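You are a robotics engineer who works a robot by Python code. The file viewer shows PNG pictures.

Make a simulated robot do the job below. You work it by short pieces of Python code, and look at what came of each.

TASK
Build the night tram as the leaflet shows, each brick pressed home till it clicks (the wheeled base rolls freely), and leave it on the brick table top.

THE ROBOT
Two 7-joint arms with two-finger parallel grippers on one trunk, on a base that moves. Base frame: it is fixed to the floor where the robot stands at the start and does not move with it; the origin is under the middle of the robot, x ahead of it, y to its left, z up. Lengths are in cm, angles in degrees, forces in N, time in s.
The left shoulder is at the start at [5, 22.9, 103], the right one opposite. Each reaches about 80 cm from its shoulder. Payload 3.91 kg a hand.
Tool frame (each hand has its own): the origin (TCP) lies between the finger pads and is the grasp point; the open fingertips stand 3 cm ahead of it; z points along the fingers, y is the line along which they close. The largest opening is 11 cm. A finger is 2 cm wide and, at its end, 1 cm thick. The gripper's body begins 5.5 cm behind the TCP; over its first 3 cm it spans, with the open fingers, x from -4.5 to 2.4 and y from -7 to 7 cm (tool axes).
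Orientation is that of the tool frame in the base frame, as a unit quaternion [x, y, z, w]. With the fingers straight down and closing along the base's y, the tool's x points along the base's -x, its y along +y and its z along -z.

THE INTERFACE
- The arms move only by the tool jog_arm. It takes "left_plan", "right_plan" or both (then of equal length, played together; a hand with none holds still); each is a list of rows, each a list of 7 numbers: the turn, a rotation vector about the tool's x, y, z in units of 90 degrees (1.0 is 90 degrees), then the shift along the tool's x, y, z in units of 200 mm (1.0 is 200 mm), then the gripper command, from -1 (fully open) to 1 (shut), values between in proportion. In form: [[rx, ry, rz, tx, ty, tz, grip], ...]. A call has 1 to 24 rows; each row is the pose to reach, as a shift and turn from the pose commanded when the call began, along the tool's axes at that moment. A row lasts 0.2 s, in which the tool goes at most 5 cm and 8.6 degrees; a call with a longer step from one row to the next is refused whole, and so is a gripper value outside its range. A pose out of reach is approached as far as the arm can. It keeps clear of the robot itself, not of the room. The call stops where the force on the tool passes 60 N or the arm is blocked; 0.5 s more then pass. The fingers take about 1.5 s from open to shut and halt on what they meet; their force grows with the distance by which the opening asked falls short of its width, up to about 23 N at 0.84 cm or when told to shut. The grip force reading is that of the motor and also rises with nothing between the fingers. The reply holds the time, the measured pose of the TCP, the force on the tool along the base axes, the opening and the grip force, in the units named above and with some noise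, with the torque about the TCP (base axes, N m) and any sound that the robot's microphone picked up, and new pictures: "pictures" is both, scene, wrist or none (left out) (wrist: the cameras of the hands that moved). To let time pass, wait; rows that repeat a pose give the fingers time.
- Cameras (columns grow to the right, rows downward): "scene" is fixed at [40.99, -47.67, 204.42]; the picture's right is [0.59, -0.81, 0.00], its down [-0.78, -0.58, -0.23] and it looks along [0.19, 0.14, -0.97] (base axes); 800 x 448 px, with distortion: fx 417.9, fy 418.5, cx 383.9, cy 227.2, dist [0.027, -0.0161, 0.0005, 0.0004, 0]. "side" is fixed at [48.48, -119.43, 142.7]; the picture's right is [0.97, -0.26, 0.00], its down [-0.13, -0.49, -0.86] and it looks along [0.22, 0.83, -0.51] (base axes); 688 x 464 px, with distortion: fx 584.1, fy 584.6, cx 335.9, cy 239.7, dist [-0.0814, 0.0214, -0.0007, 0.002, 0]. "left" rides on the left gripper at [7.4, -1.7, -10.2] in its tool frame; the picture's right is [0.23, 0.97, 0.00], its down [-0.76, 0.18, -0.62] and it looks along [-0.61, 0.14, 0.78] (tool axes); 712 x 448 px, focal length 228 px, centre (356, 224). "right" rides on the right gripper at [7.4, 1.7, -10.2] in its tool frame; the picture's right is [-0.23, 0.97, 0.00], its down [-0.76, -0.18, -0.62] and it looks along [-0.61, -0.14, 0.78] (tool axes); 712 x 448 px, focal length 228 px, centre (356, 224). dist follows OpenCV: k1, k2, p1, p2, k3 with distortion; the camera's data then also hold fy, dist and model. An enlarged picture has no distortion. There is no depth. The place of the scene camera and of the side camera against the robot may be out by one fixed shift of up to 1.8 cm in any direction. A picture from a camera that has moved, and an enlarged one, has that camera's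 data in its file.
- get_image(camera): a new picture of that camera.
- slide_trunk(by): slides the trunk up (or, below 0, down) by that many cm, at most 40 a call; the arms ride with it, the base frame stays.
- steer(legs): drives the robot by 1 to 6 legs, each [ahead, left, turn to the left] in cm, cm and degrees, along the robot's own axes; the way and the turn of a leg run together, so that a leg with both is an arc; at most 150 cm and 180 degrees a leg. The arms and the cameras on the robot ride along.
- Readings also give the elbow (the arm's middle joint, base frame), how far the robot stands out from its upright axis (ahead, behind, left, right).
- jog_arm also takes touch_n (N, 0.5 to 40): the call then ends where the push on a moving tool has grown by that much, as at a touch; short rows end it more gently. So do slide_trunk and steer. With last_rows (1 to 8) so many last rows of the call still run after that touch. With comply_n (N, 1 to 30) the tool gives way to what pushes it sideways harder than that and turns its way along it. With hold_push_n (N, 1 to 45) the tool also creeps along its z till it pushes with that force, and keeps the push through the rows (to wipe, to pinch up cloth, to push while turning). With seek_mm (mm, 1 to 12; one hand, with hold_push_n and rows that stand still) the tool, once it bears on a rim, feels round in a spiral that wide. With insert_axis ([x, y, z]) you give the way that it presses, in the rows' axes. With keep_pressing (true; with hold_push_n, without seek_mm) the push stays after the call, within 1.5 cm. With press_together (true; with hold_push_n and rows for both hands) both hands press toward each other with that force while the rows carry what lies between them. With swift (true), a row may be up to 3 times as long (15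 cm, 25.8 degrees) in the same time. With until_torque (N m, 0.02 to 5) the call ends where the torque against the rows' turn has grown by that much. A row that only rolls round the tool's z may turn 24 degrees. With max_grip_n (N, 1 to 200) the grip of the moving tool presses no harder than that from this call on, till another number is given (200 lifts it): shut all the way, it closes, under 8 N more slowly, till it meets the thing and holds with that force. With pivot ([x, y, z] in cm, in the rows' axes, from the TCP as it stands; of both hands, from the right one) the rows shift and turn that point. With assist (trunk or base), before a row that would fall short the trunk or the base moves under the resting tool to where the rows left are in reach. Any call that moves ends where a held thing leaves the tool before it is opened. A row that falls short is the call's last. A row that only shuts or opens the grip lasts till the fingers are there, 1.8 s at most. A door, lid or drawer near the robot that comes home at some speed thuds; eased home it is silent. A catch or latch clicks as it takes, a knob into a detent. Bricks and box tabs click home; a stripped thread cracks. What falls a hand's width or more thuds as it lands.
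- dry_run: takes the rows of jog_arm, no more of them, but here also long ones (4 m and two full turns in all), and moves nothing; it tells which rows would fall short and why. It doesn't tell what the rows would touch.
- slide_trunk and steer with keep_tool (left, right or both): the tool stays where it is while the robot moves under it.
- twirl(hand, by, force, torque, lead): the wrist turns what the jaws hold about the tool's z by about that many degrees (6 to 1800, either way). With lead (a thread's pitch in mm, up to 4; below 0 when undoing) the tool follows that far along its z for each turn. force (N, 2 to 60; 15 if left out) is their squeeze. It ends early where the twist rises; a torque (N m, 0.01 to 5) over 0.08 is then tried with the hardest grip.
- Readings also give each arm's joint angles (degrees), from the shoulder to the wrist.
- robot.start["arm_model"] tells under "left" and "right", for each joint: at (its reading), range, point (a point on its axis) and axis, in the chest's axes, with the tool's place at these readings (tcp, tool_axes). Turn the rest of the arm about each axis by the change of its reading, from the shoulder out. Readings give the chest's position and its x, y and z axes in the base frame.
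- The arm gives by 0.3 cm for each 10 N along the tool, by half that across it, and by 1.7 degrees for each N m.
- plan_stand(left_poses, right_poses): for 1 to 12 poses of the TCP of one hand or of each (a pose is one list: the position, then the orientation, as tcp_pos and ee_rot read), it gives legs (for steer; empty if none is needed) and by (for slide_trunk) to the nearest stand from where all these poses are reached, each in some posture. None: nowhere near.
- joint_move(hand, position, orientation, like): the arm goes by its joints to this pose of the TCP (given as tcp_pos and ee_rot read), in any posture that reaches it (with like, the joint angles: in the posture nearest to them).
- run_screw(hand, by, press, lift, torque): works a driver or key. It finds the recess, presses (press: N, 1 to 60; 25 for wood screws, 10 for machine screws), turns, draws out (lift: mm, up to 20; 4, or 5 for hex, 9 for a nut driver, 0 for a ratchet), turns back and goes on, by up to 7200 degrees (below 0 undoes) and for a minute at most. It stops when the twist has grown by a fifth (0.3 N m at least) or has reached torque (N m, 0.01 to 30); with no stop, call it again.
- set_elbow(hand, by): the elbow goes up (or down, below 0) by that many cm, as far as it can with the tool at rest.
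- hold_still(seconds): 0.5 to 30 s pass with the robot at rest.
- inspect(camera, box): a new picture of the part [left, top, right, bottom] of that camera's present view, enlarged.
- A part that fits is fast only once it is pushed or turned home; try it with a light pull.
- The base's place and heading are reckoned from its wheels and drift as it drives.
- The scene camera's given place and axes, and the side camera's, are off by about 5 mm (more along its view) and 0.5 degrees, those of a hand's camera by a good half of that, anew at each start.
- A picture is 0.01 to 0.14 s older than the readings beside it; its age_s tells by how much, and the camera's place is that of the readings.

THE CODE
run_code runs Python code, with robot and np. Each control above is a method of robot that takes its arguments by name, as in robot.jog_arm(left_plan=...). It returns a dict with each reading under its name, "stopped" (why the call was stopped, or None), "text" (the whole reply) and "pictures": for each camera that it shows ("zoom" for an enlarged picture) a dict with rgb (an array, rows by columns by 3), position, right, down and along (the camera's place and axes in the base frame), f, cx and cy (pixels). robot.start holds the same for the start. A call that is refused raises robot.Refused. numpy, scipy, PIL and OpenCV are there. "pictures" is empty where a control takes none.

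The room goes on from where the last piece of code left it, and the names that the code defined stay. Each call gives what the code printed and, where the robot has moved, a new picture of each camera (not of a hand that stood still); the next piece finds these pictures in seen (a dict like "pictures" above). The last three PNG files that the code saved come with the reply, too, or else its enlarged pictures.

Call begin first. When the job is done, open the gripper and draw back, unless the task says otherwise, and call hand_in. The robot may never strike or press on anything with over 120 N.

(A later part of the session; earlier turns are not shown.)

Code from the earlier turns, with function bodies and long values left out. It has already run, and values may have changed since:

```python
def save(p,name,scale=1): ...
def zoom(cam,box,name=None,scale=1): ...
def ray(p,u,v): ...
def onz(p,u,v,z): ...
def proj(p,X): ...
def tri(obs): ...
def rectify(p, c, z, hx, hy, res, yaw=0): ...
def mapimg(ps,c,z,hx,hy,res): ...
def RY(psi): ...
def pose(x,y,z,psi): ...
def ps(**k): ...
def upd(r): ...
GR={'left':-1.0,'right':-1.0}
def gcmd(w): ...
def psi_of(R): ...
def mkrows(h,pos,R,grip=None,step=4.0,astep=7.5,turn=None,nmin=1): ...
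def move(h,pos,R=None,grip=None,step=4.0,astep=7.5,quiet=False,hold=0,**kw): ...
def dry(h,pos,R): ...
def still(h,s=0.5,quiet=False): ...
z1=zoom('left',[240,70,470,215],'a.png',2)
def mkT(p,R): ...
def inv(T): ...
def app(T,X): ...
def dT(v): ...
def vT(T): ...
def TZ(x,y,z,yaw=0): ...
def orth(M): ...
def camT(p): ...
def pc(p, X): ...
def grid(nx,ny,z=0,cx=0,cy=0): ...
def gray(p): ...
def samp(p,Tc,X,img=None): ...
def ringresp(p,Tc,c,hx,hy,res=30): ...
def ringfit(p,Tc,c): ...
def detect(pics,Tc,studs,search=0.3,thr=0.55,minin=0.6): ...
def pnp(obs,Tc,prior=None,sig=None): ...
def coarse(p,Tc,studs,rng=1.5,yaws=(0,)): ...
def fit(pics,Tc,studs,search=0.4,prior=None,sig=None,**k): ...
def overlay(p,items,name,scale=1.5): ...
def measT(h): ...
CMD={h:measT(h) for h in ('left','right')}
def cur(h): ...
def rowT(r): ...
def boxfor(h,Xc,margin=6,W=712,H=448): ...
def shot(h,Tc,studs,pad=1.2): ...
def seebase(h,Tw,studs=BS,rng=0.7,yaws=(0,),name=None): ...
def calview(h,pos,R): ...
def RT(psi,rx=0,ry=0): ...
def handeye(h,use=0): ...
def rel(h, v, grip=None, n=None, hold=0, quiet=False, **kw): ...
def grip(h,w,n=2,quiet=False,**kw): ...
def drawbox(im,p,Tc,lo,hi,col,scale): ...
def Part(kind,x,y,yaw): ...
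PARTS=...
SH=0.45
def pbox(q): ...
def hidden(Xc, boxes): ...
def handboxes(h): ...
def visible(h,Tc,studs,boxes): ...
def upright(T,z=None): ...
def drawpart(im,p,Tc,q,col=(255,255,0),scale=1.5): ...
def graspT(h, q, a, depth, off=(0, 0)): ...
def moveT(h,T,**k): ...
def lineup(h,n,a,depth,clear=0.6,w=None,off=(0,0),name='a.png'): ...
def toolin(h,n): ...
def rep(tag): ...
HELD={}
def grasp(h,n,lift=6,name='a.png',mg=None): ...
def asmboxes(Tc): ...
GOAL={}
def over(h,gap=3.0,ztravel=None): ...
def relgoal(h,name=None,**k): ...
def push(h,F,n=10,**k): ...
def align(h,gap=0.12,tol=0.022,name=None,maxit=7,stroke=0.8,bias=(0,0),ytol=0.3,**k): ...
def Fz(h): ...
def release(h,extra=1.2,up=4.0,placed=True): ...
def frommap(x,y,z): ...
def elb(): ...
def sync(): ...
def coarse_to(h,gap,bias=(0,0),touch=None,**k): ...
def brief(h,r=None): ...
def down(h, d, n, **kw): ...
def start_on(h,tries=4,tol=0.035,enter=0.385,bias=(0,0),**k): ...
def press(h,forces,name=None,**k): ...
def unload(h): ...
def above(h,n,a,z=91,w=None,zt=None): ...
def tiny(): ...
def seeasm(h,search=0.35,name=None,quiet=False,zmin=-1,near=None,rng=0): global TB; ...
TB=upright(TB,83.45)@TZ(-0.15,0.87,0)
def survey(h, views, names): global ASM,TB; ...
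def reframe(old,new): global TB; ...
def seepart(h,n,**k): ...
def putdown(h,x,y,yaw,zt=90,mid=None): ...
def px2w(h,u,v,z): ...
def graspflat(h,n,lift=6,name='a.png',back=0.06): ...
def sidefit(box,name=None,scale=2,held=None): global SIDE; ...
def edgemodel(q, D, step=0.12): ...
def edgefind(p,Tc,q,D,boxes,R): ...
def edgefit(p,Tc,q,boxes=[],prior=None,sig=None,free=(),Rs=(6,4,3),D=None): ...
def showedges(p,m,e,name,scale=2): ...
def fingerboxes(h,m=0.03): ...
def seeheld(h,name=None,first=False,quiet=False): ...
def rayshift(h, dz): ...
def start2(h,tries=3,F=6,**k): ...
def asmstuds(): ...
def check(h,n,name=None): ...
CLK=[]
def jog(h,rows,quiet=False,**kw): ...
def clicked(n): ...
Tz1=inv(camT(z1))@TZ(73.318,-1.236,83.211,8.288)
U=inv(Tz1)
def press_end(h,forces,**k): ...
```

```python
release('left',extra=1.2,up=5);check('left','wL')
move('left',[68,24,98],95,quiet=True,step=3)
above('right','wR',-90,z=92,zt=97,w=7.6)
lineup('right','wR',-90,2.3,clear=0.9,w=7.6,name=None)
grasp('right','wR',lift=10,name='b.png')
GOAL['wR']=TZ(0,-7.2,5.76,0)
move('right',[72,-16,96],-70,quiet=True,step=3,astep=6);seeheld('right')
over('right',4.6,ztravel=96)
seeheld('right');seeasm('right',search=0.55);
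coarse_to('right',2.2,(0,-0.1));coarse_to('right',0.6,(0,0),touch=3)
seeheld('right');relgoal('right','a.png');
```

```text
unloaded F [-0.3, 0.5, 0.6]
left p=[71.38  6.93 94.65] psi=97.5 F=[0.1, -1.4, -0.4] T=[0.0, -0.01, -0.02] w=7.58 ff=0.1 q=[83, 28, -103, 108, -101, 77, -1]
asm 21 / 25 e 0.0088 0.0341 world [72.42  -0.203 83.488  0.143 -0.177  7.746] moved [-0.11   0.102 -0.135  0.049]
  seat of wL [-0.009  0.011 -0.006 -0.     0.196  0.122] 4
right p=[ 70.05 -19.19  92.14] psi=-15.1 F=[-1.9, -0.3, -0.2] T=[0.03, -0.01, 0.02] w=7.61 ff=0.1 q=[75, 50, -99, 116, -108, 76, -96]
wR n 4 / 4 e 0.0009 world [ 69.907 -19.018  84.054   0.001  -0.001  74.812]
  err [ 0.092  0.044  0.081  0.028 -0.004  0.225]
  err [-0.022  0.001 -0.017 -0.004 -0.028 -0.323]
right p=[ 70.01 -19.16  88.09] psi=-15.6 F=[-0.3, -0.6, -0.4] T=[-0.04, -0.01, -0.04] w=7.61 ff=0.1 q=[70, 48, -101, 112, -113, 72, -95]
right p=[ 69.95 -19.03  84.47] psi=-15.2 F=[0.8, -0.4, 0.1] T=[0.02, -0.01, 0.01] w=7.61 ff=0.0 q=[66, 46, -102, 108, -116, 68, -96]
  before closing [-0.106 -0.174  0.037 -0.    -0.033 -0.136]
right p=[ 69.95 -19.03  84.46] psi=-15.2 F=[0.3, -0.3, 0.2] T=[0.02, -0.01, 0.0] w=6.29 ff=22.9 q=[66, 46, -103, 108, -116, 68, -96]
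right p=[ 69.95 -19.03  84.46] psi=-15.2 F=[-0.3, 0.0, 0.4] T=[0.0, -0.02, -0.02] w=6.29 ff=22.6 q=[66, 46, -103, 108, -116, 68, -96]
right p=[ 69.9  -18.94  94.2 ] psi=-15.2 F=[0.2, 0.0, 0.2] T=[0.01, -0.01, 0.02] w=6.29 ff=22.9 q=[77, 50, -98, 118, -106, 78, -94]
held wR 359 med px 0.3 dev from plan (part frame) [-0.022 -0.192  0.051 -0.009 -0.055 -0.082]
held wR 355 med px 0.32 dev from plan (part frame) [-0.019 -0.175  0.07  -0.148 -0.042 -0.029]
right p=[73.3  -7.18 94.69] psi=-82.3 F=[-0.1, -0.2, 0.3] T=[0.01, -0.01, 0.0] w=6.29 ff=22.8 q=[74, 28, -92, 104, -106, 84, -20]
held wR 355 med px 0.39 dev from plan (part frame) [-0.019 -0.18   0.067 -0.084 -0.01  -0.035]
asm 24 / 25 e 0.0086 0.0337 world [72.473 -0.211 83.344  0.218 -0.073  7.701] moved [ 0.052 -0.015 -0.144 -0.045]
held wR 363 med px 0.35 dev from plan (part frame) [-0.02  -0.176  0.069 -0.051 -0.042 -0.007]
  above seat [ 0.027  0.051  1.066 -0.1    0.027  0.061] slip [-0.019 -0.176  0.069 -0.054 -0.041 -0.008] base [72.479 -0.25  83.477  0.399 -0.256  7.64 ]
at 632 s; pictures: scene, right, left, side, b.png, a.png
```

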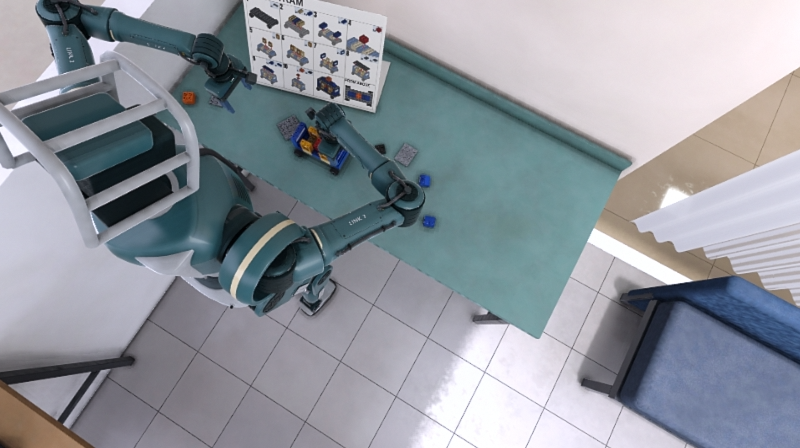

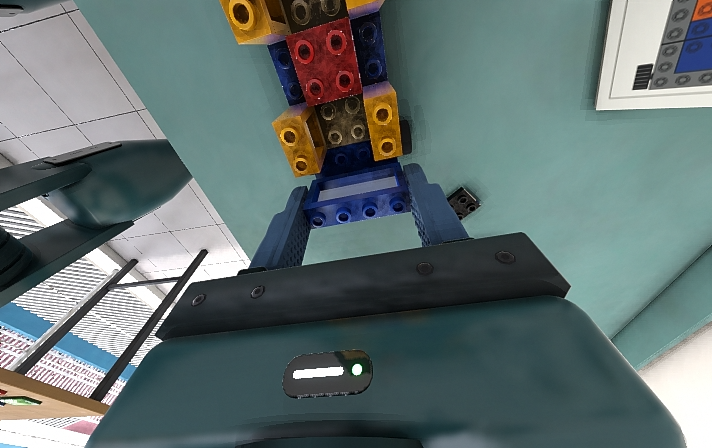

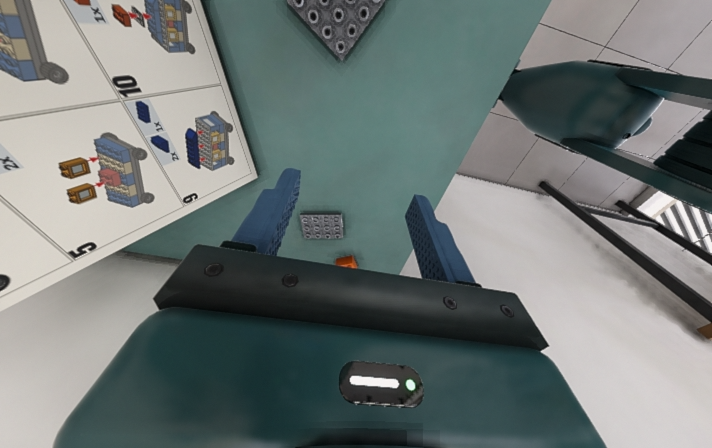

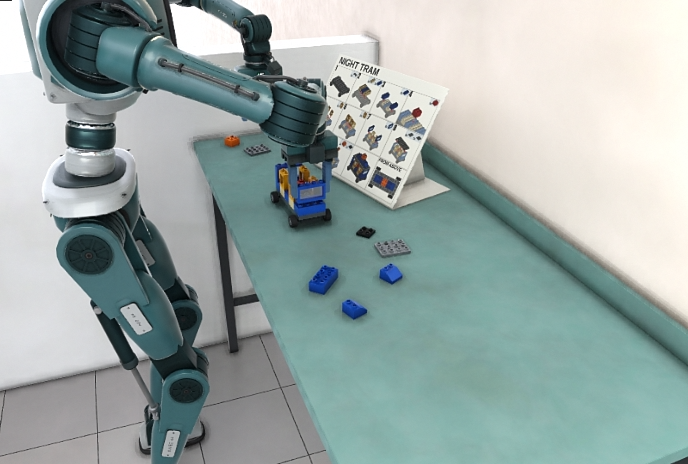

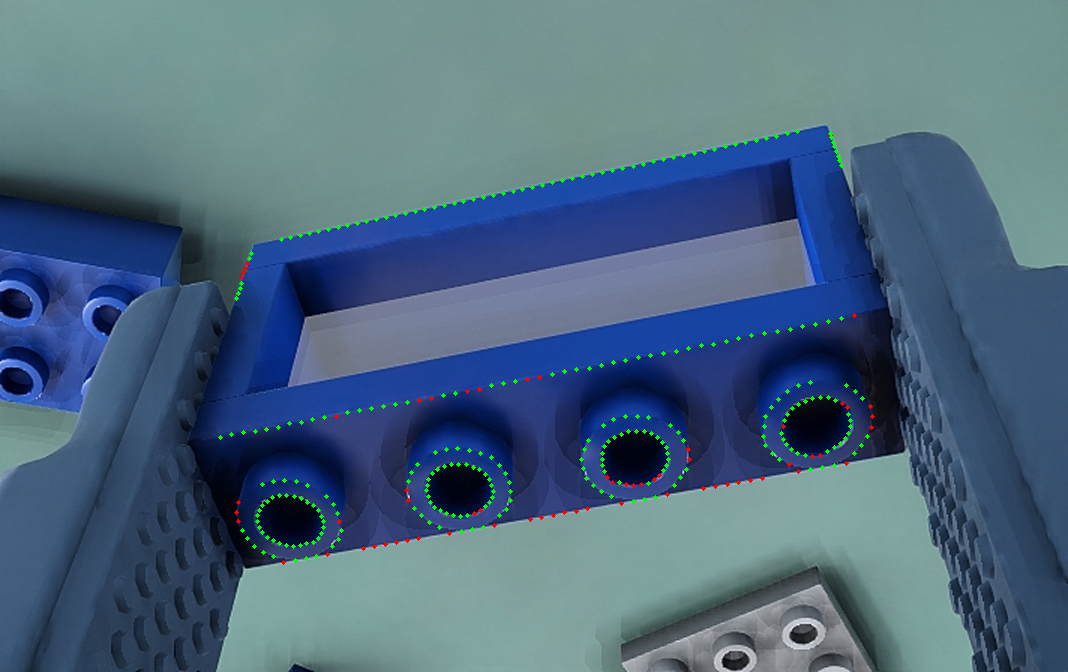

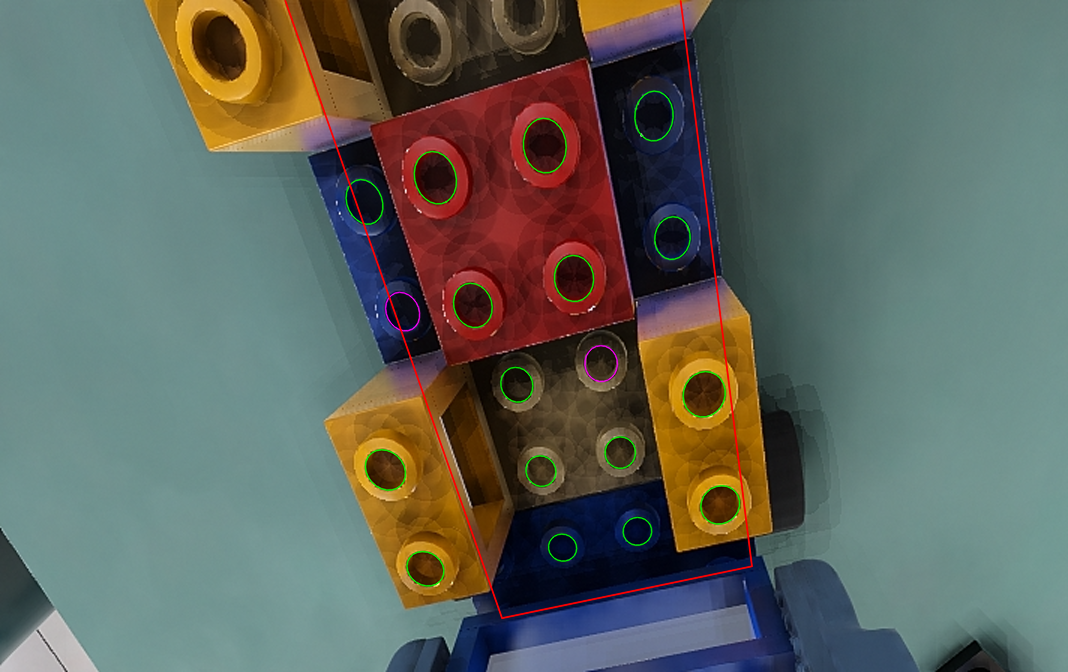

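```python
ok=False
if start_on('right',enter=0.39,tries=1,tol=0.03,bias=(0,0.015)): ok=press_end('right',[9,12,15,19])
zoom('side',[265,150,350,235],'c.png',1.5);
```

```text
asm 17 / 19 e 0.0092 0.0354 world [72.482 -0.251 83.471  0.414 -0.321  7.682] moved [ 0.002 -0.001 -0.006  0.042]
  bottom xy [0.02  0.031] gap 0.624 ang [-0.111  0.093  0.019]
  bottom xy [-0.023  0.06 ] gap 0.059 ang [ 0.111 -0.313  0.049]
  bottom xy [ 0.062 -0.102] gap 0.104 ang [-0.147  0.146  0.043]
  bottom xy [-0.026  0.063] gap 0.071 ang [-0.121  0.092  0.025]
right p=[73.32 -7.16 89.95] psi=-82.5 F=[0.0, 0.0, 0.5] T=[0.0, 0.01, 0.01] w=6.29 ff=22.7 q=[70, 26, -94, 99, -111, 80, -22] | stopped in row 7 (right hand): touch
  above seat [-0.022  0.075  0.421 -0.019  0.079  0.18 ] slip [-0.02  -0.176  0.07   0.02  -0.059  0.111] base [72.441 -0.236 83.523  0.292 -0.216  7.472]
at 640 s; pictures: scene, right, side, c.png
```

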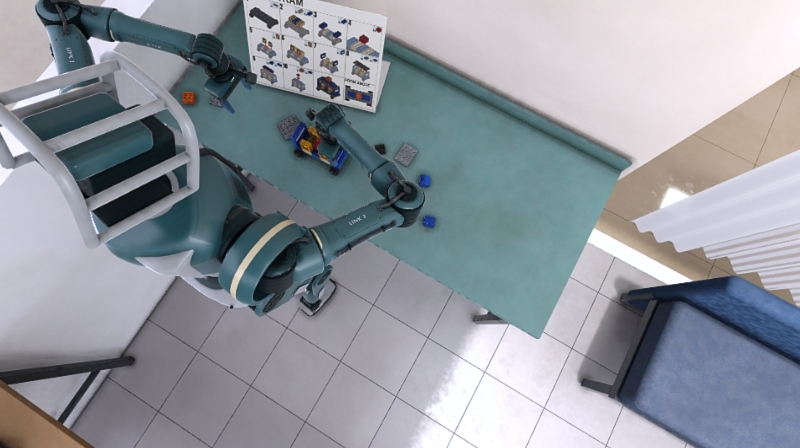

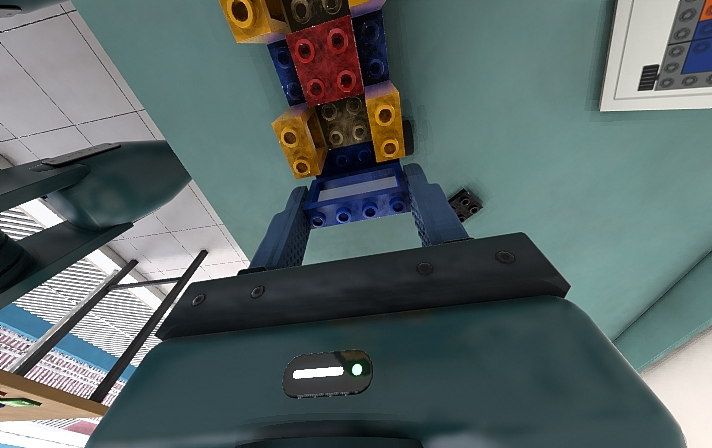

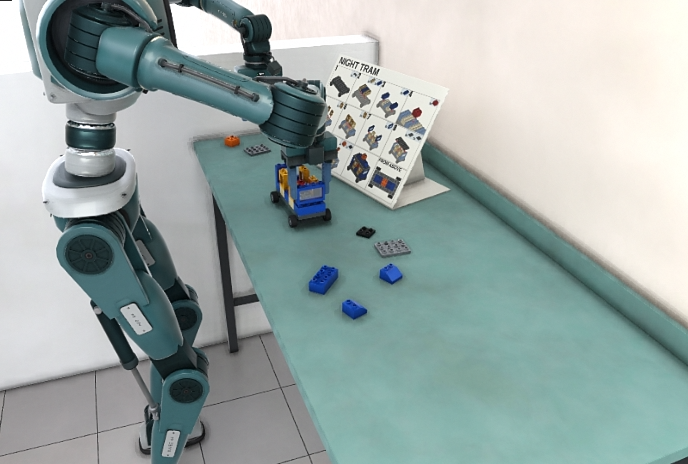

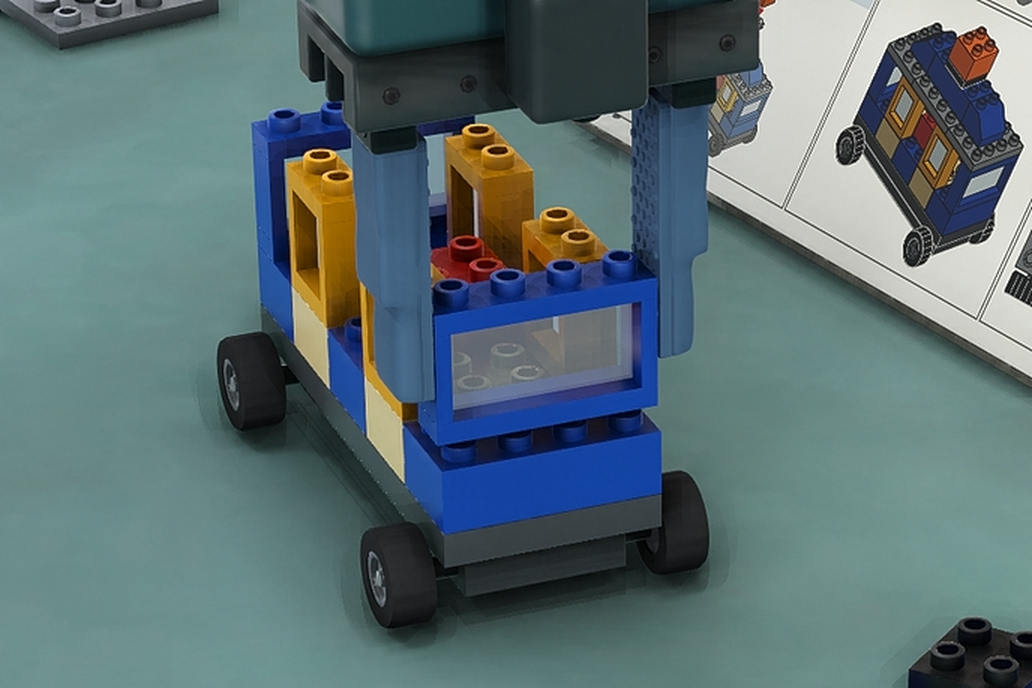

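```python
def align(h,gap=0.12,tol=0.03,name=None,maxit=8,stroke=0.6,bias=(0,0),ytol=0.45,**k):
    n,Tt=HELD[h];L=GOAL[n]@TZ(bias[0],bias[1],0);maxit=max(maxit,9)
    for it in range(maxit):
        Bt=seeasm(h,name=name,quiet=True,**k)
        e=vT(inv(Bt@L)@Tt)
        bot=app(inv(Bt@L)@Tt,[0,0,-SH-PARTS[n]['h']])
        print('  bottom xy',bot[:2],'gap %.3f'%(e[2]-SH),'ang',e[3:].round(2))
        if it>0 and np.abs(bot[:2]).max()<tol+0.002*it and e[2]-SH-gap<0.12 and abs(e[5])<ytol and np.abs(e[3:5]).max()<0.6: return True
        if it==maxit-1: return False
        dn=-Bt[:3,2]
        if it==0 or np.abs(e[3:5]).max()>0.55 or abs(e[5])>0.42:
            v=vT(Bt@L@TZ(0,0,SH+gap)@inv(Tt))*(1 if it==0 else 0.6)
        else: v=np.r_[-(Bt@L)[:3,:3]@np.r_[bot[:2]*0.55,(e[2]-SH-gap)*0.7],0,0,0]
        top=v.copy();top[:3]-=dn*stroke
        m=max(2,int(np.linalg.norm(top[:3])/0.8)+1)
        pts=[top*j/m for j in range(1,m+1)]+[top]+[top+(v-top)*j/5 for j in range(1,6)]+[v]*2
        r=jog(h,[list(p[3:]/90)+list(p[:3]/20)+[GR[h]] for p in pts],quiet=True)
        assert not r['stopped']
down('right',-0.3,2,hold=1,quiet=True)
ok=False
if start_on('right',enter=0.39,tries=1,tol=0.03,bias=(0,0.01)): ok=press_end('right',[9,12,15,19])
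zoom('side',[265,150,350,235],'c.png',1.5);
```

```text
bottom xy [-0.021 -0.039] gap 0.543 ang [-0.   -0.01  0.15]
  bottom xy [0.027 0.103] gap 0.162 ang [-0.05  0.12  0.13]
  bottom xy [ 0.037 -0.031] gap 0.130 ang [-0.03  0.15  0.16]
  bottom xy [ 0.047 -0.039] gap 0.209 ang [-0.03  0.02  0.15]
  bottom xy [ 0.011 -0.004] gap -0.006 ang [-0.05  0.11  0.16]
right p=[73.33 -7.1  89.66] psi=-82.5 F=[1.0, -0.3, -0.2] T=[0.03, -0.08, 0.0] w=6.29 ff=22.3 q=[69, 26, -94, 99, -111, 80, -22] | stopped in row 8 (right hand): touch
  above seat [ 0.006 -0.002  0.307 -0.075 -0.015  0.081] slip [-0.019 -0.175  0.07  -0.057 -0.043  0.024] base [72.409 -0.115 83.334  0.182 -0.188  7.484]
right p=[73.33 -7.06 89.62] psi=-82.5 F=[0.4, -0.8, 7.9] T=[-0.03, 0.01, 0.02] w=6.29 ff=23.1 q=[69, 26, -94, 99, -111, 80, -22]
  above seat [ 0.009 -0.008  0.28   0.053 -0.039  0.181] slip [-0.02  -0.175  0.07   0.005 -0.056  0.101] base [72.406 -0.059 83.333  0.277 -0.182  7.462]
right p=[73.29 -6.99 89.56] psi=-82.5 F=[-0.4, 0.3, 10.2] T=[-0.02, 0.01, -0.01] w=6.29 ff=23.0 q=[69, 26, -95, 99, -111, 79, -22] | heard: click
  above seat [ 0.    -0.009  0.011  0.011 -0.149  0.121] slip [-0.019 -0.175  0.07  -0.043 -0.047  0.035] base [72.381  0.011 83.54   0.264 -0.225  7.455]
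CLICK at 12
at 654 s; pictures: scene, right, side, c.png
```

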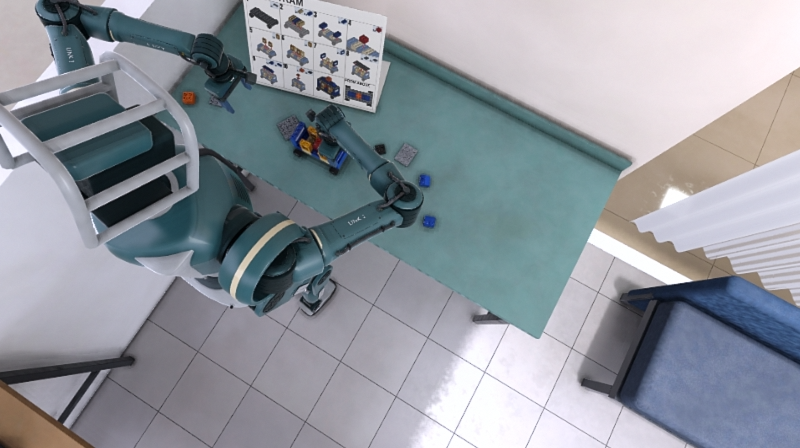

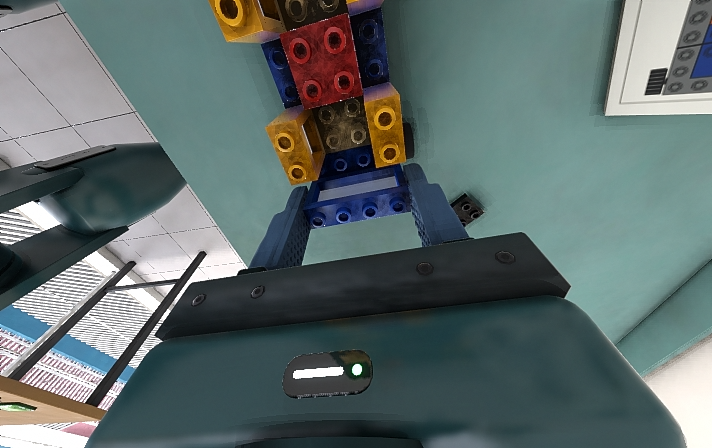

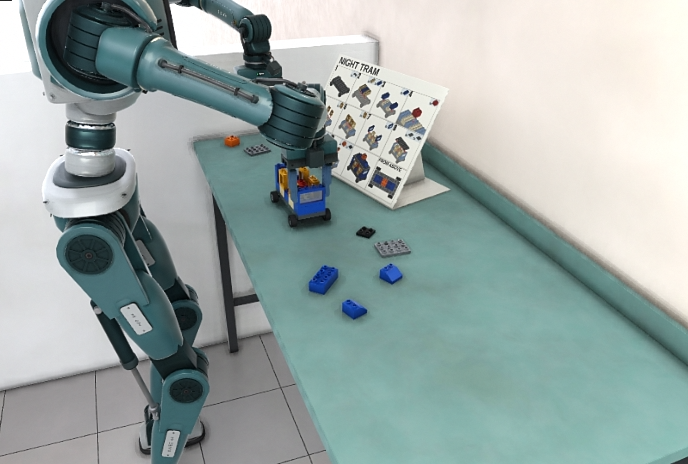

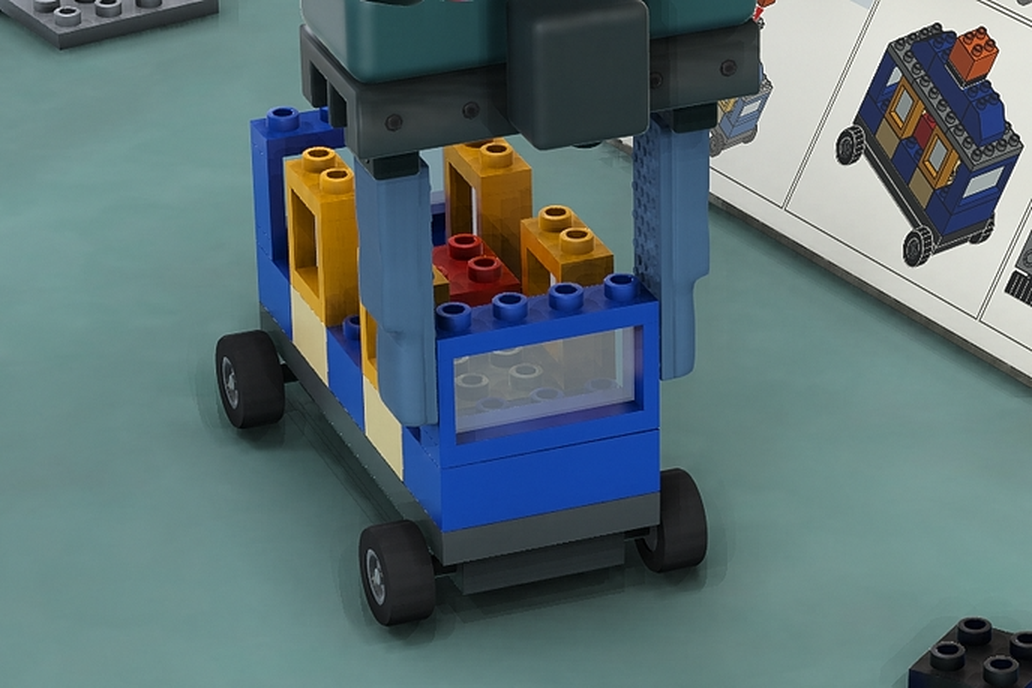

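```python
release('right',extra=1.2,up=5);check('right','wR')
survey('right',[([72.5,-4,96],-82),([72.5,2,96],-82),([72.5,0,96],-35),([72,0,96],5),([72.5,0,96],-130)],['red','yA','yB','yC','yD','wL','wR'])
move('right',[76,-12,96],-90,quiet=True)
above('right','g34R',-90,z=88,zt=95,w=7.8)
lineup('right','g34R',-90,0.5,clear=0.9,w=7.8,off=(0,-0.5),name=None)
graspflat('right','g34R',lift=12,back=0.02,name='a.png')
```

```text
unloaded F [1.3, -0.2, -0.4]
right p=[73.41 -7.19 94.57] psi=-82.6 F=[0.5, -0.3, -0.6] T=[0.02, -0.01, 0.0] w=7.6 ff=0.1 q=[73, 28, -91, 103, -106, 84, -21]
asm 19 / 24 e 0.0092 0.0215 world [72.192 -0.085 83.589  0.294 -0.173  7.182] moved [-0.2   -0.072  0.049 -0.274]
  seat of wR [ 0.007 -0.022  0.004 -0.     0.137  0.033] 4
rms 0.00820754600243539
red [-0.024  0.006  0.014 -0.068 -0.55  -0.005] seen 20
yA [-0.032 -0.014  0.01   0.    -0.058  0.324] seen 10
yB [ 0.008  0.011  0.001  0.     0.12  -0.089] seen 10
yC [ 0.009  0.048  0.012  0.    -0.002  0.019] seen 9
yD [-0.012  0.008 -0.005  0.    -0.239 -0.062] seen 10
wL [-0.007 -0.009 -0.003 -0.    -0.031  0.043] seen 15
wR [-0.003 -0.024  0.02  -0.    -0.127  0.108] seen 14
right p=[ 87.25 -22.18  88.11] psi=-88.7 F=[0.3, -0.5, -0.5] T=[-0.04, -0.04, 0.0] w=7.77 ff=0.0 q=[70, 32, -89, 67, -102, 75, -54]
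g34R n 12 / 12 e 0.0019 world [ 87.136 -22.136  80.901  -0.035  -0.089   1.089]
  err [ 0.062  0.048  0.069 -0.041 -0.    -0.005]
  err [ 0.05  -0.08  -0.025  0.     0.     0.046]
  err [-0.052 -0.03  -0.029  0.     0.    -0.01 ]
right p=[ 87.22 -22.49  84.94] psi=-88.7 F=[0.0, 0.9, -0.5] T=[0.0, 0.01, 0.01] w=7.77 ff=0.2 q=[67, 30, -89, 63, -103, 71, -56]
right p=[ 87.18 -22.69  82.98] psi=-88.7 F=[-0.2, -0.6, -0.3] T=[0.0, -0.01, -0.01] w=7.77 ff=0.2 q=[65, 29, -90, 60, -104, 69, -58] | stopped in row 12 (right hand): touch
  at touch [-0.02  -0.02   0.062 -0.164 -0.069 -0.004] table at tool z 3.1783724660353574
  before closing [-0.02  -0.019  0.062 -0.166 -0.084  0.01 ]
right p=[ 87.04 -22.55  83.04] psi=-88.7 F=[-0.3, 0.4, -0.4] T=[0.01, 0.04, 0.03] w=6.29 ff=23.2 q=[65, 29, -90, 60, -104, 69, -57]
right p=[ 87.28 -22.78  95.04] psi=-88.7 F=[0.0, 0.7, -0.8] T=[0.0, -0.02, -0.02] w=6.29 ff=22.4 q=[76, 36, -86, 74, -100, 82, -52]
held g34R 12 e 0.0027 dev from plan (part frame) [-0.022 -0.09   0.036 -0.335 -0.167 -0.014]
at 685 s; pictures: scene, right, side, a.png
```

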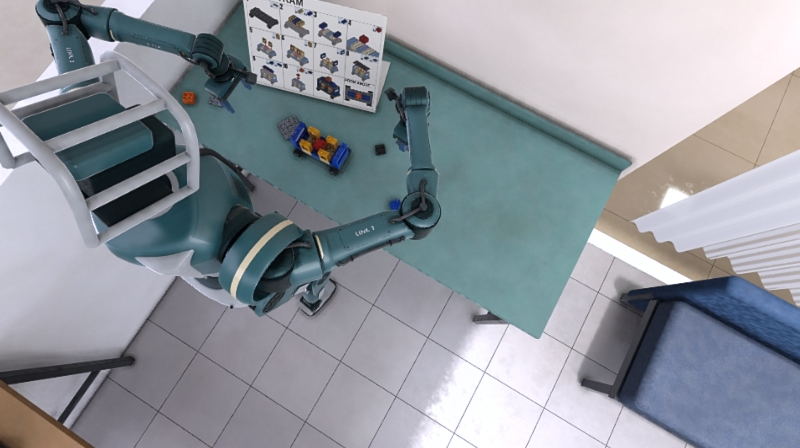

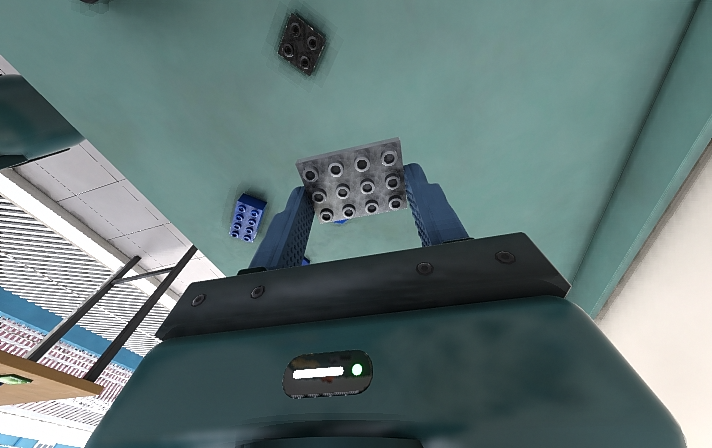

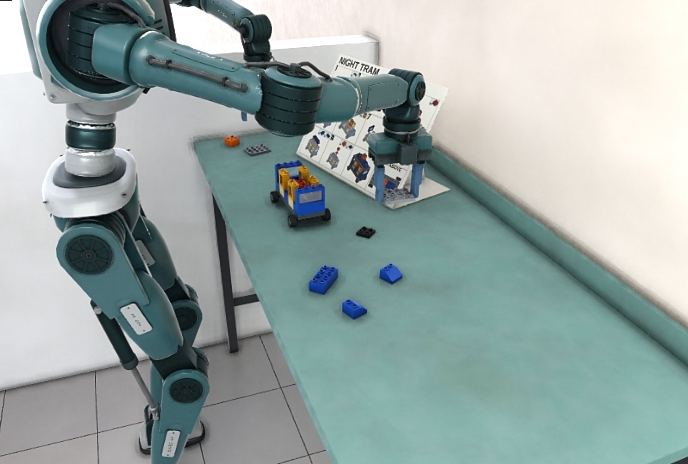

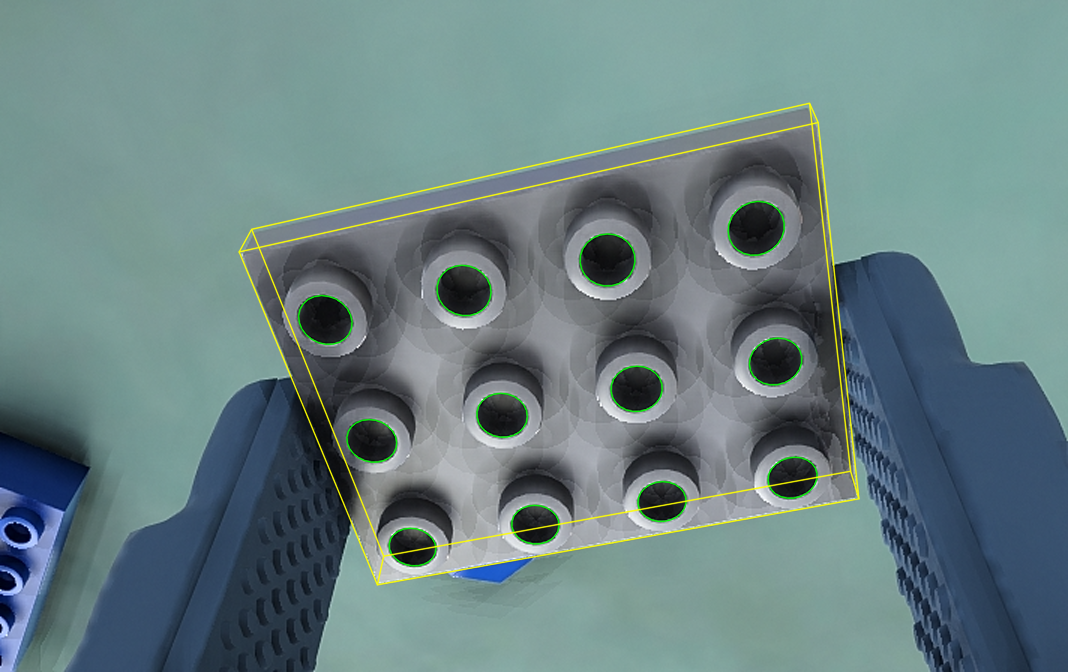

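```python
GOAL['g34R']=TZ(0,-5.6,6.4,0)
over('right',2.5,ztravel=97)
seeheld('right');seeasm('right',search=0.55);
coarse_to('right',0.6,(-0.02,0.008),touch=3)
seeheld('right');relgoal('right','a.png')
ok=start_on('right',enter=0.39,tries=1,tol=0.025,bias=(-0.02,0.008))
zoom('side',[265,140,350,225],'c.png',1.5);
```

```text
right p=[73.02 -6.02 94.93] psi=-82.8 F=[-0.6, 0.2, -0.1] T=[-0.01, -0.04, -0.01] w=6.29 ff=22.9 q=[73, 25, -90, 102, -106, 86, -20]
held g34R 12 e 0.0023 dev from plan (part frame) [-0.021 -0.083  0.04  -0.351 -0.226 -0.001]
asm 17 / 18 e 0.0106 0.0411 world [72.329 -0.18  83.586  0.006 -0.164  7.288] moved [ 0.018 -0.13  -0.015  0.212]
held g34R 12 e 0.003 dev from plan (part frame) [-0.021 -0.084  0.04  -0.344 -0.28   0.043]
  above seat [ 0.016  0.028  1.216  0.196 -0.09  -0.131] slip [-0.021 -0.085  0.037 -0.325 -0.167  0.001] base [72.295 -0.2   83.443 -0.037 -0.046  7.373]
  bottom xy [0.037 0.024] gap 0.779 ang [ 0.2  -0.11 -0.15]
  bottom xy [ 0.02 -0.03] gap 0.041 ang [-0.2  -0.35 -0.13]
  bottom xy [ 0.024 -0.03 ] gap 0.127 ang [-0.22 -0.33 -0.15]
  bottom xy [-0.011  0.045] gap 0.121 ang [-0.21 -0.39 -0.13]
  bottom xy [-0.036  0.077] gap 0.115 ang [-0.27 -0.36 -0.17]
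  bottom xy [ 0.009 -0.024] gap 0.165 ang [-0.21 -0.37 -0.15]
right p=[73.03 -5.92 92.45] psi=-82.8 F=[0.3, -0.2, -1.0] T=[0.0, -0.03, 0.04] w=6.29 ff=22.7 q=[70, 25, -92, 101, -110, 84, -20] | stopped in row 9 (right hand): touch
  above seat [-0.039 -0.002  0.285 -0.283 -0.715 -0.142] slip [-0.021 -0.083  0.042 -0.366 -0.274  0.043] base [72.261  0.049 83.656 -0.031  0.192  7.402]
at 703 s; pictures: scene, right, side, a.png, c.png
```

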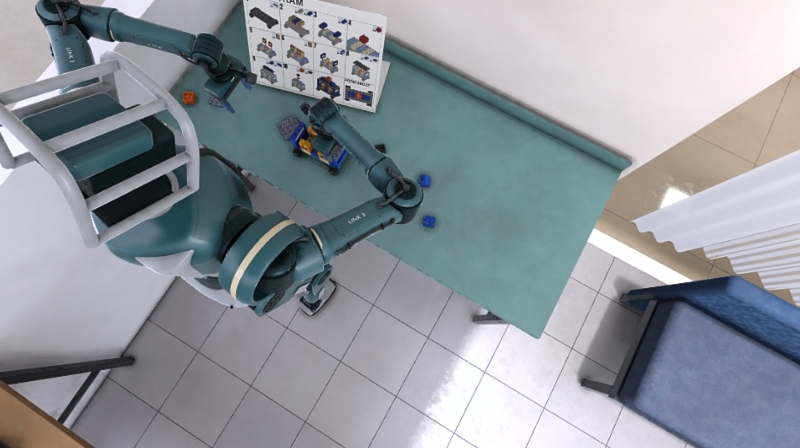

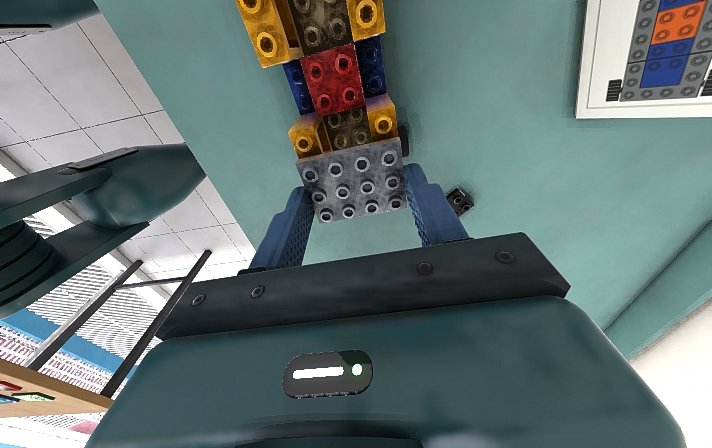

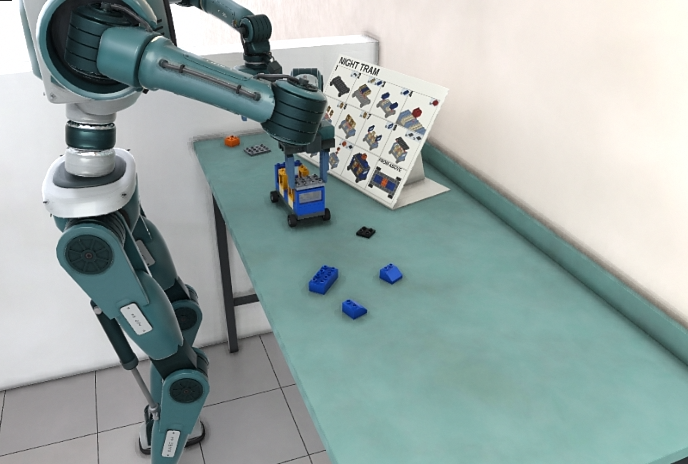

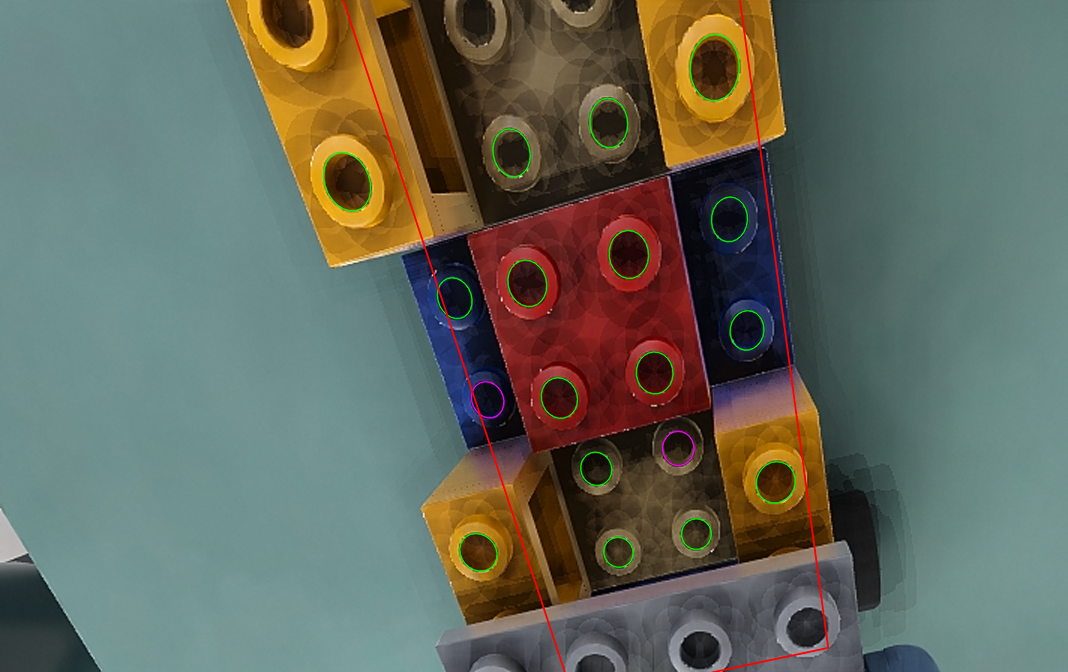

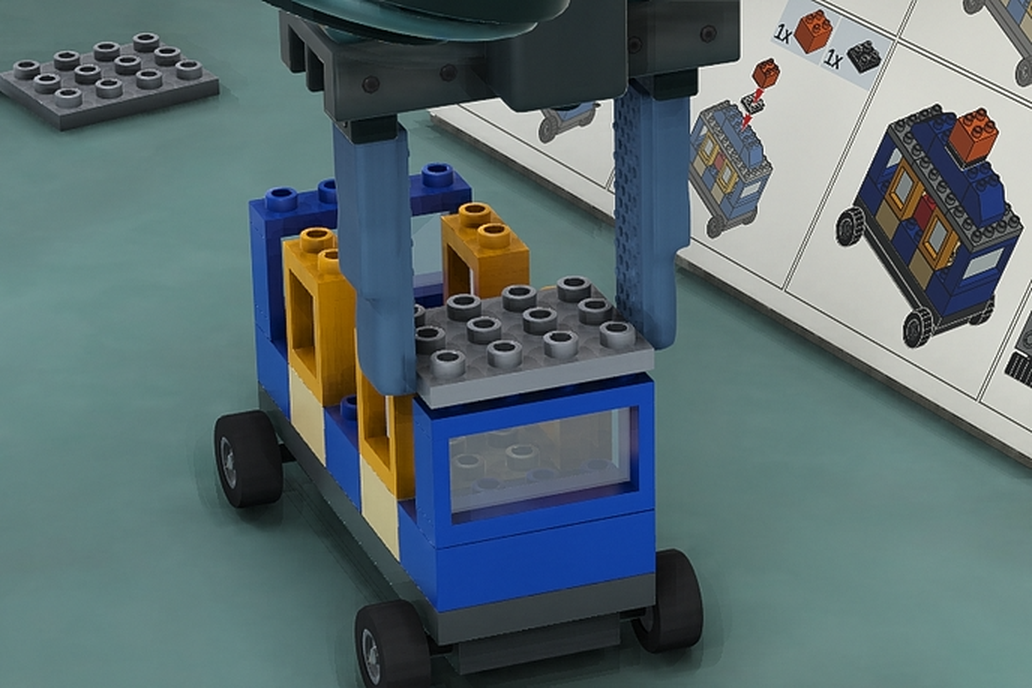

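```python
ok=press_end('right',[14,18,22])
print(CLK[-3:])
zoom('side',[280,160,340,210],'c.png',1.5);
```

```text
right p=[73.13 -5.83 92.08] psi=-82.8 F=[-0.7, -0.4, 12.9] T=[-0.03, 0.08, -0.03] w=6.29 ff=22.6 q=[70, 25, -92, 100, -110, 84, -20]
  above seat [-0.029 -0.     0.103 -0.306 -0.477 -0.131] slip [-0.022 -0.084  0.04  -0.343 -0.194  0.007] base [72.348  0.143 83.471  0.026  0.199  7.356]
right p=[73.11 -5.82 92.03] psi=-82.8 F=[-1.9, -0.8, 15.7] T=[-0.08, 0.16, -0.06] w=6.29 ff=23.2 q=[70, 25, -92, 100, -110, 84, -20] | heard: click
  above seat [-0.023 -0.002 -0.03  -0.363 -0.437 -0.045] slip [-0.022 -0.084  0.042 -0.404 -0.272  0.038] base [72.327  0.167 83.565  0.11   0.163  7.301]
CLICK at 18
[(607.7, 'wL', ['heard: click']), (653.9, 'wR', ['heard: click']), (705.8, 'g34R', ['heard: click'])]
at 706 s; pictures: scene, right, side, c.png
```

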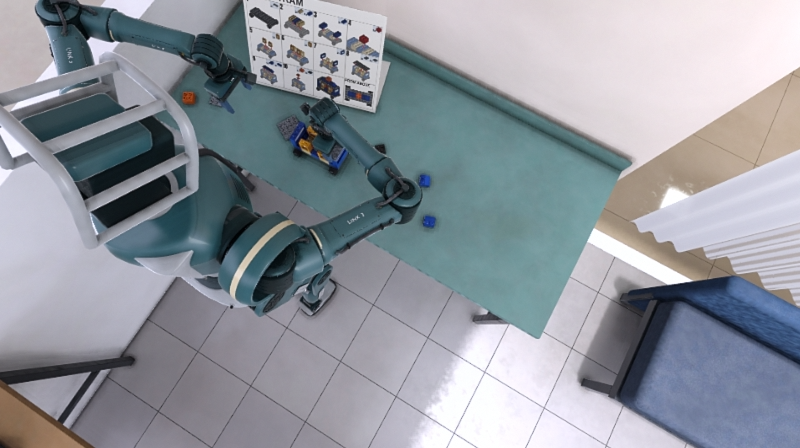

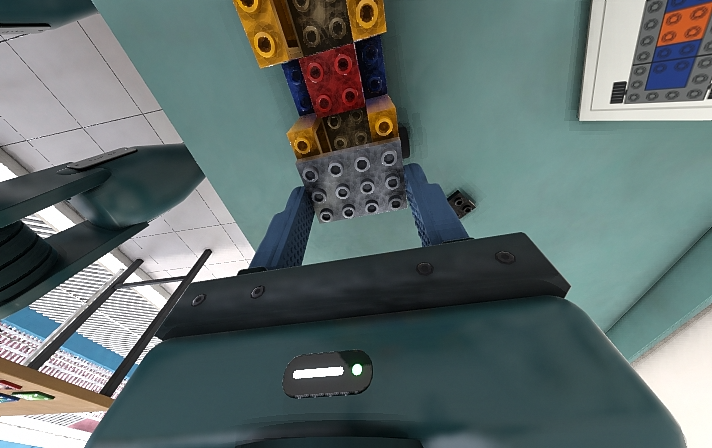

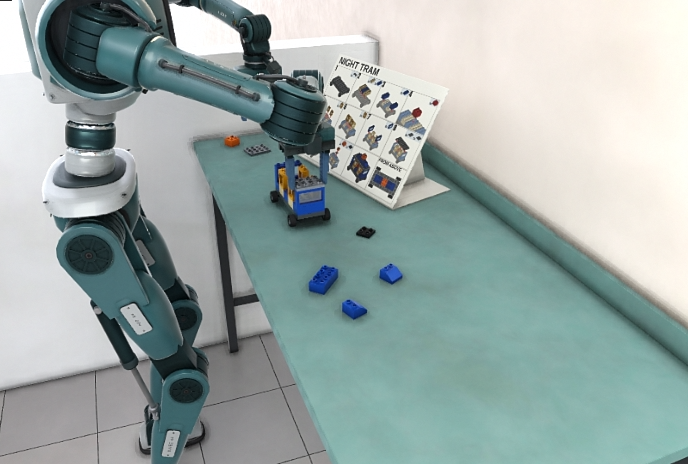

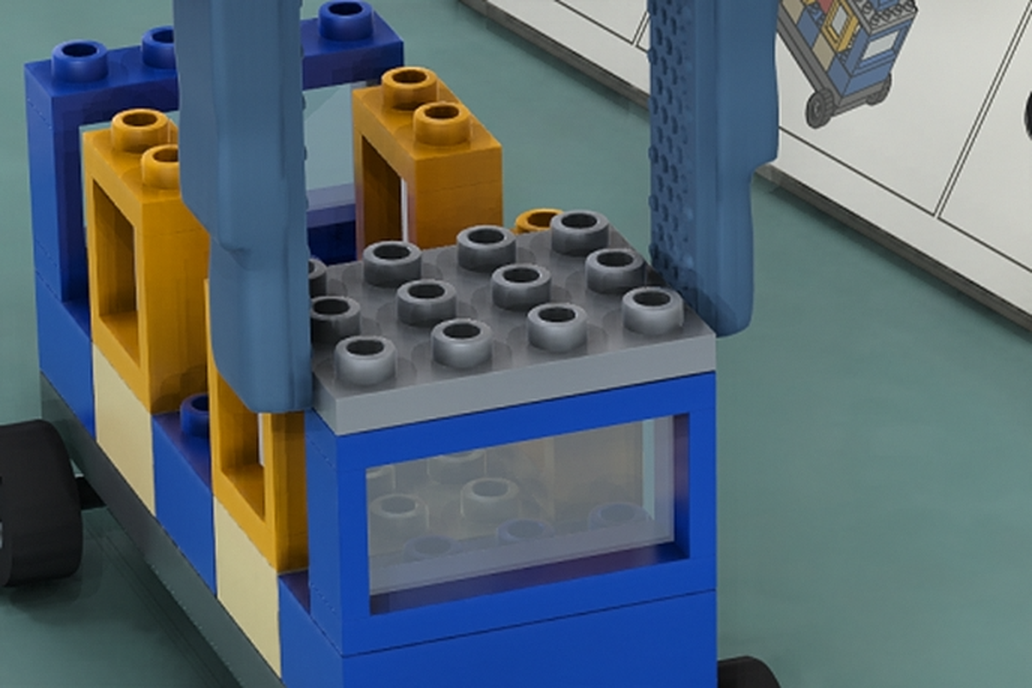

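```python
push('right',21,4);relgoal('right')
unload('right')
def roll(h,d):
    global TB
    seeasm(h,quiet=True)
    v=CMD[h][:3,:3].T@(upright(TB)[:3,1]*d)
    r=rel(h,v,n=int(abs(d)/0.4)+1,hold=2);TB=upright(TB)@TZ(0,d,0);relgoal(h)
roll('right',-5)
release('right',extra=1.2,up=5);check('right','g34R','a.png')
move('right',[74,-30,98],-60,quiet=True,step=3)
above('left','g44',90,z=92,zt=97,w=7.8)
seepart('left','g44',name='b.png');
```

```text
right p=[73.1  -5.77 92.03] psi=-82.8 F=[-1.5, -0.3, 20.4] T=[-0.09, 0.18, -0.02] w=6.29 ff=22.6 q=[70, 25, -92, 100, -110, 83, -20]
  above seat [-0.035 -0.005 -0.049 -0.324 -0.47  -0.141] slip [-0.022 -0.084  0.042 -0.423 -0.29   0.036] base [72.319  0.214 83.578  0.052  0.174  7.395]
  unloaded F [0.5, -0.4, 2.8]
right p=[ 73.74 -11.04  92.04] psi=-82.9 F=[0.9, -1.8, 2.1] T=[0.06, 0.0, 0.03] w=6.29 ff=22.9 q=[70, 33, -92, 104, -109, 82, -25]
  above seat [-0.025 -0.004 -0.028 -0.3   -0.344 -0.13 ] slip [-0.02  -0.085  0.039 -0.386 -0.169 -0.018] base [72.971 -5.012 83.506  0.065  0.169  7.309]
  unloaded F [0.9, -1.8, 2.1]
right p=[ 73.77 -11.04  96.91] psi=-82.8 F=[-0.5, -0.7, -0.3] T=[0.04, -0.01, -0.01] w=7.58 ff=0.0 q=[74, 34, -88, 107, -104, 87, -24]
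asm 24 / 30 e 0.0098 0.032 world [72.926 -5.022 83.595  0.28   0.013  7.16 ] moved [-0.045 -0.004  0.089 -0.149]
  seat of g34R [ 0.01   0.008  0.037 -0.166 -0.056 -0.076] 12
left p=[73.2  13.47 91.96] psi=67.0 F=[0.4, 0.4, -0.8] T=[0.02, 0.01, 0.02] w=7.79 ff=0.0 q=[82, 38, -107, 107, -103, 71, -41]
elbow (21.5, array([ 62.62,  39.91, 121.05]))
g44 n 16 / 16 e 0.002 world [ 73.02   13.618  80.998  -0.043   0.05  -24.197]
at 719 s; pictures: scene, right, left, side, a.png, b.png
```

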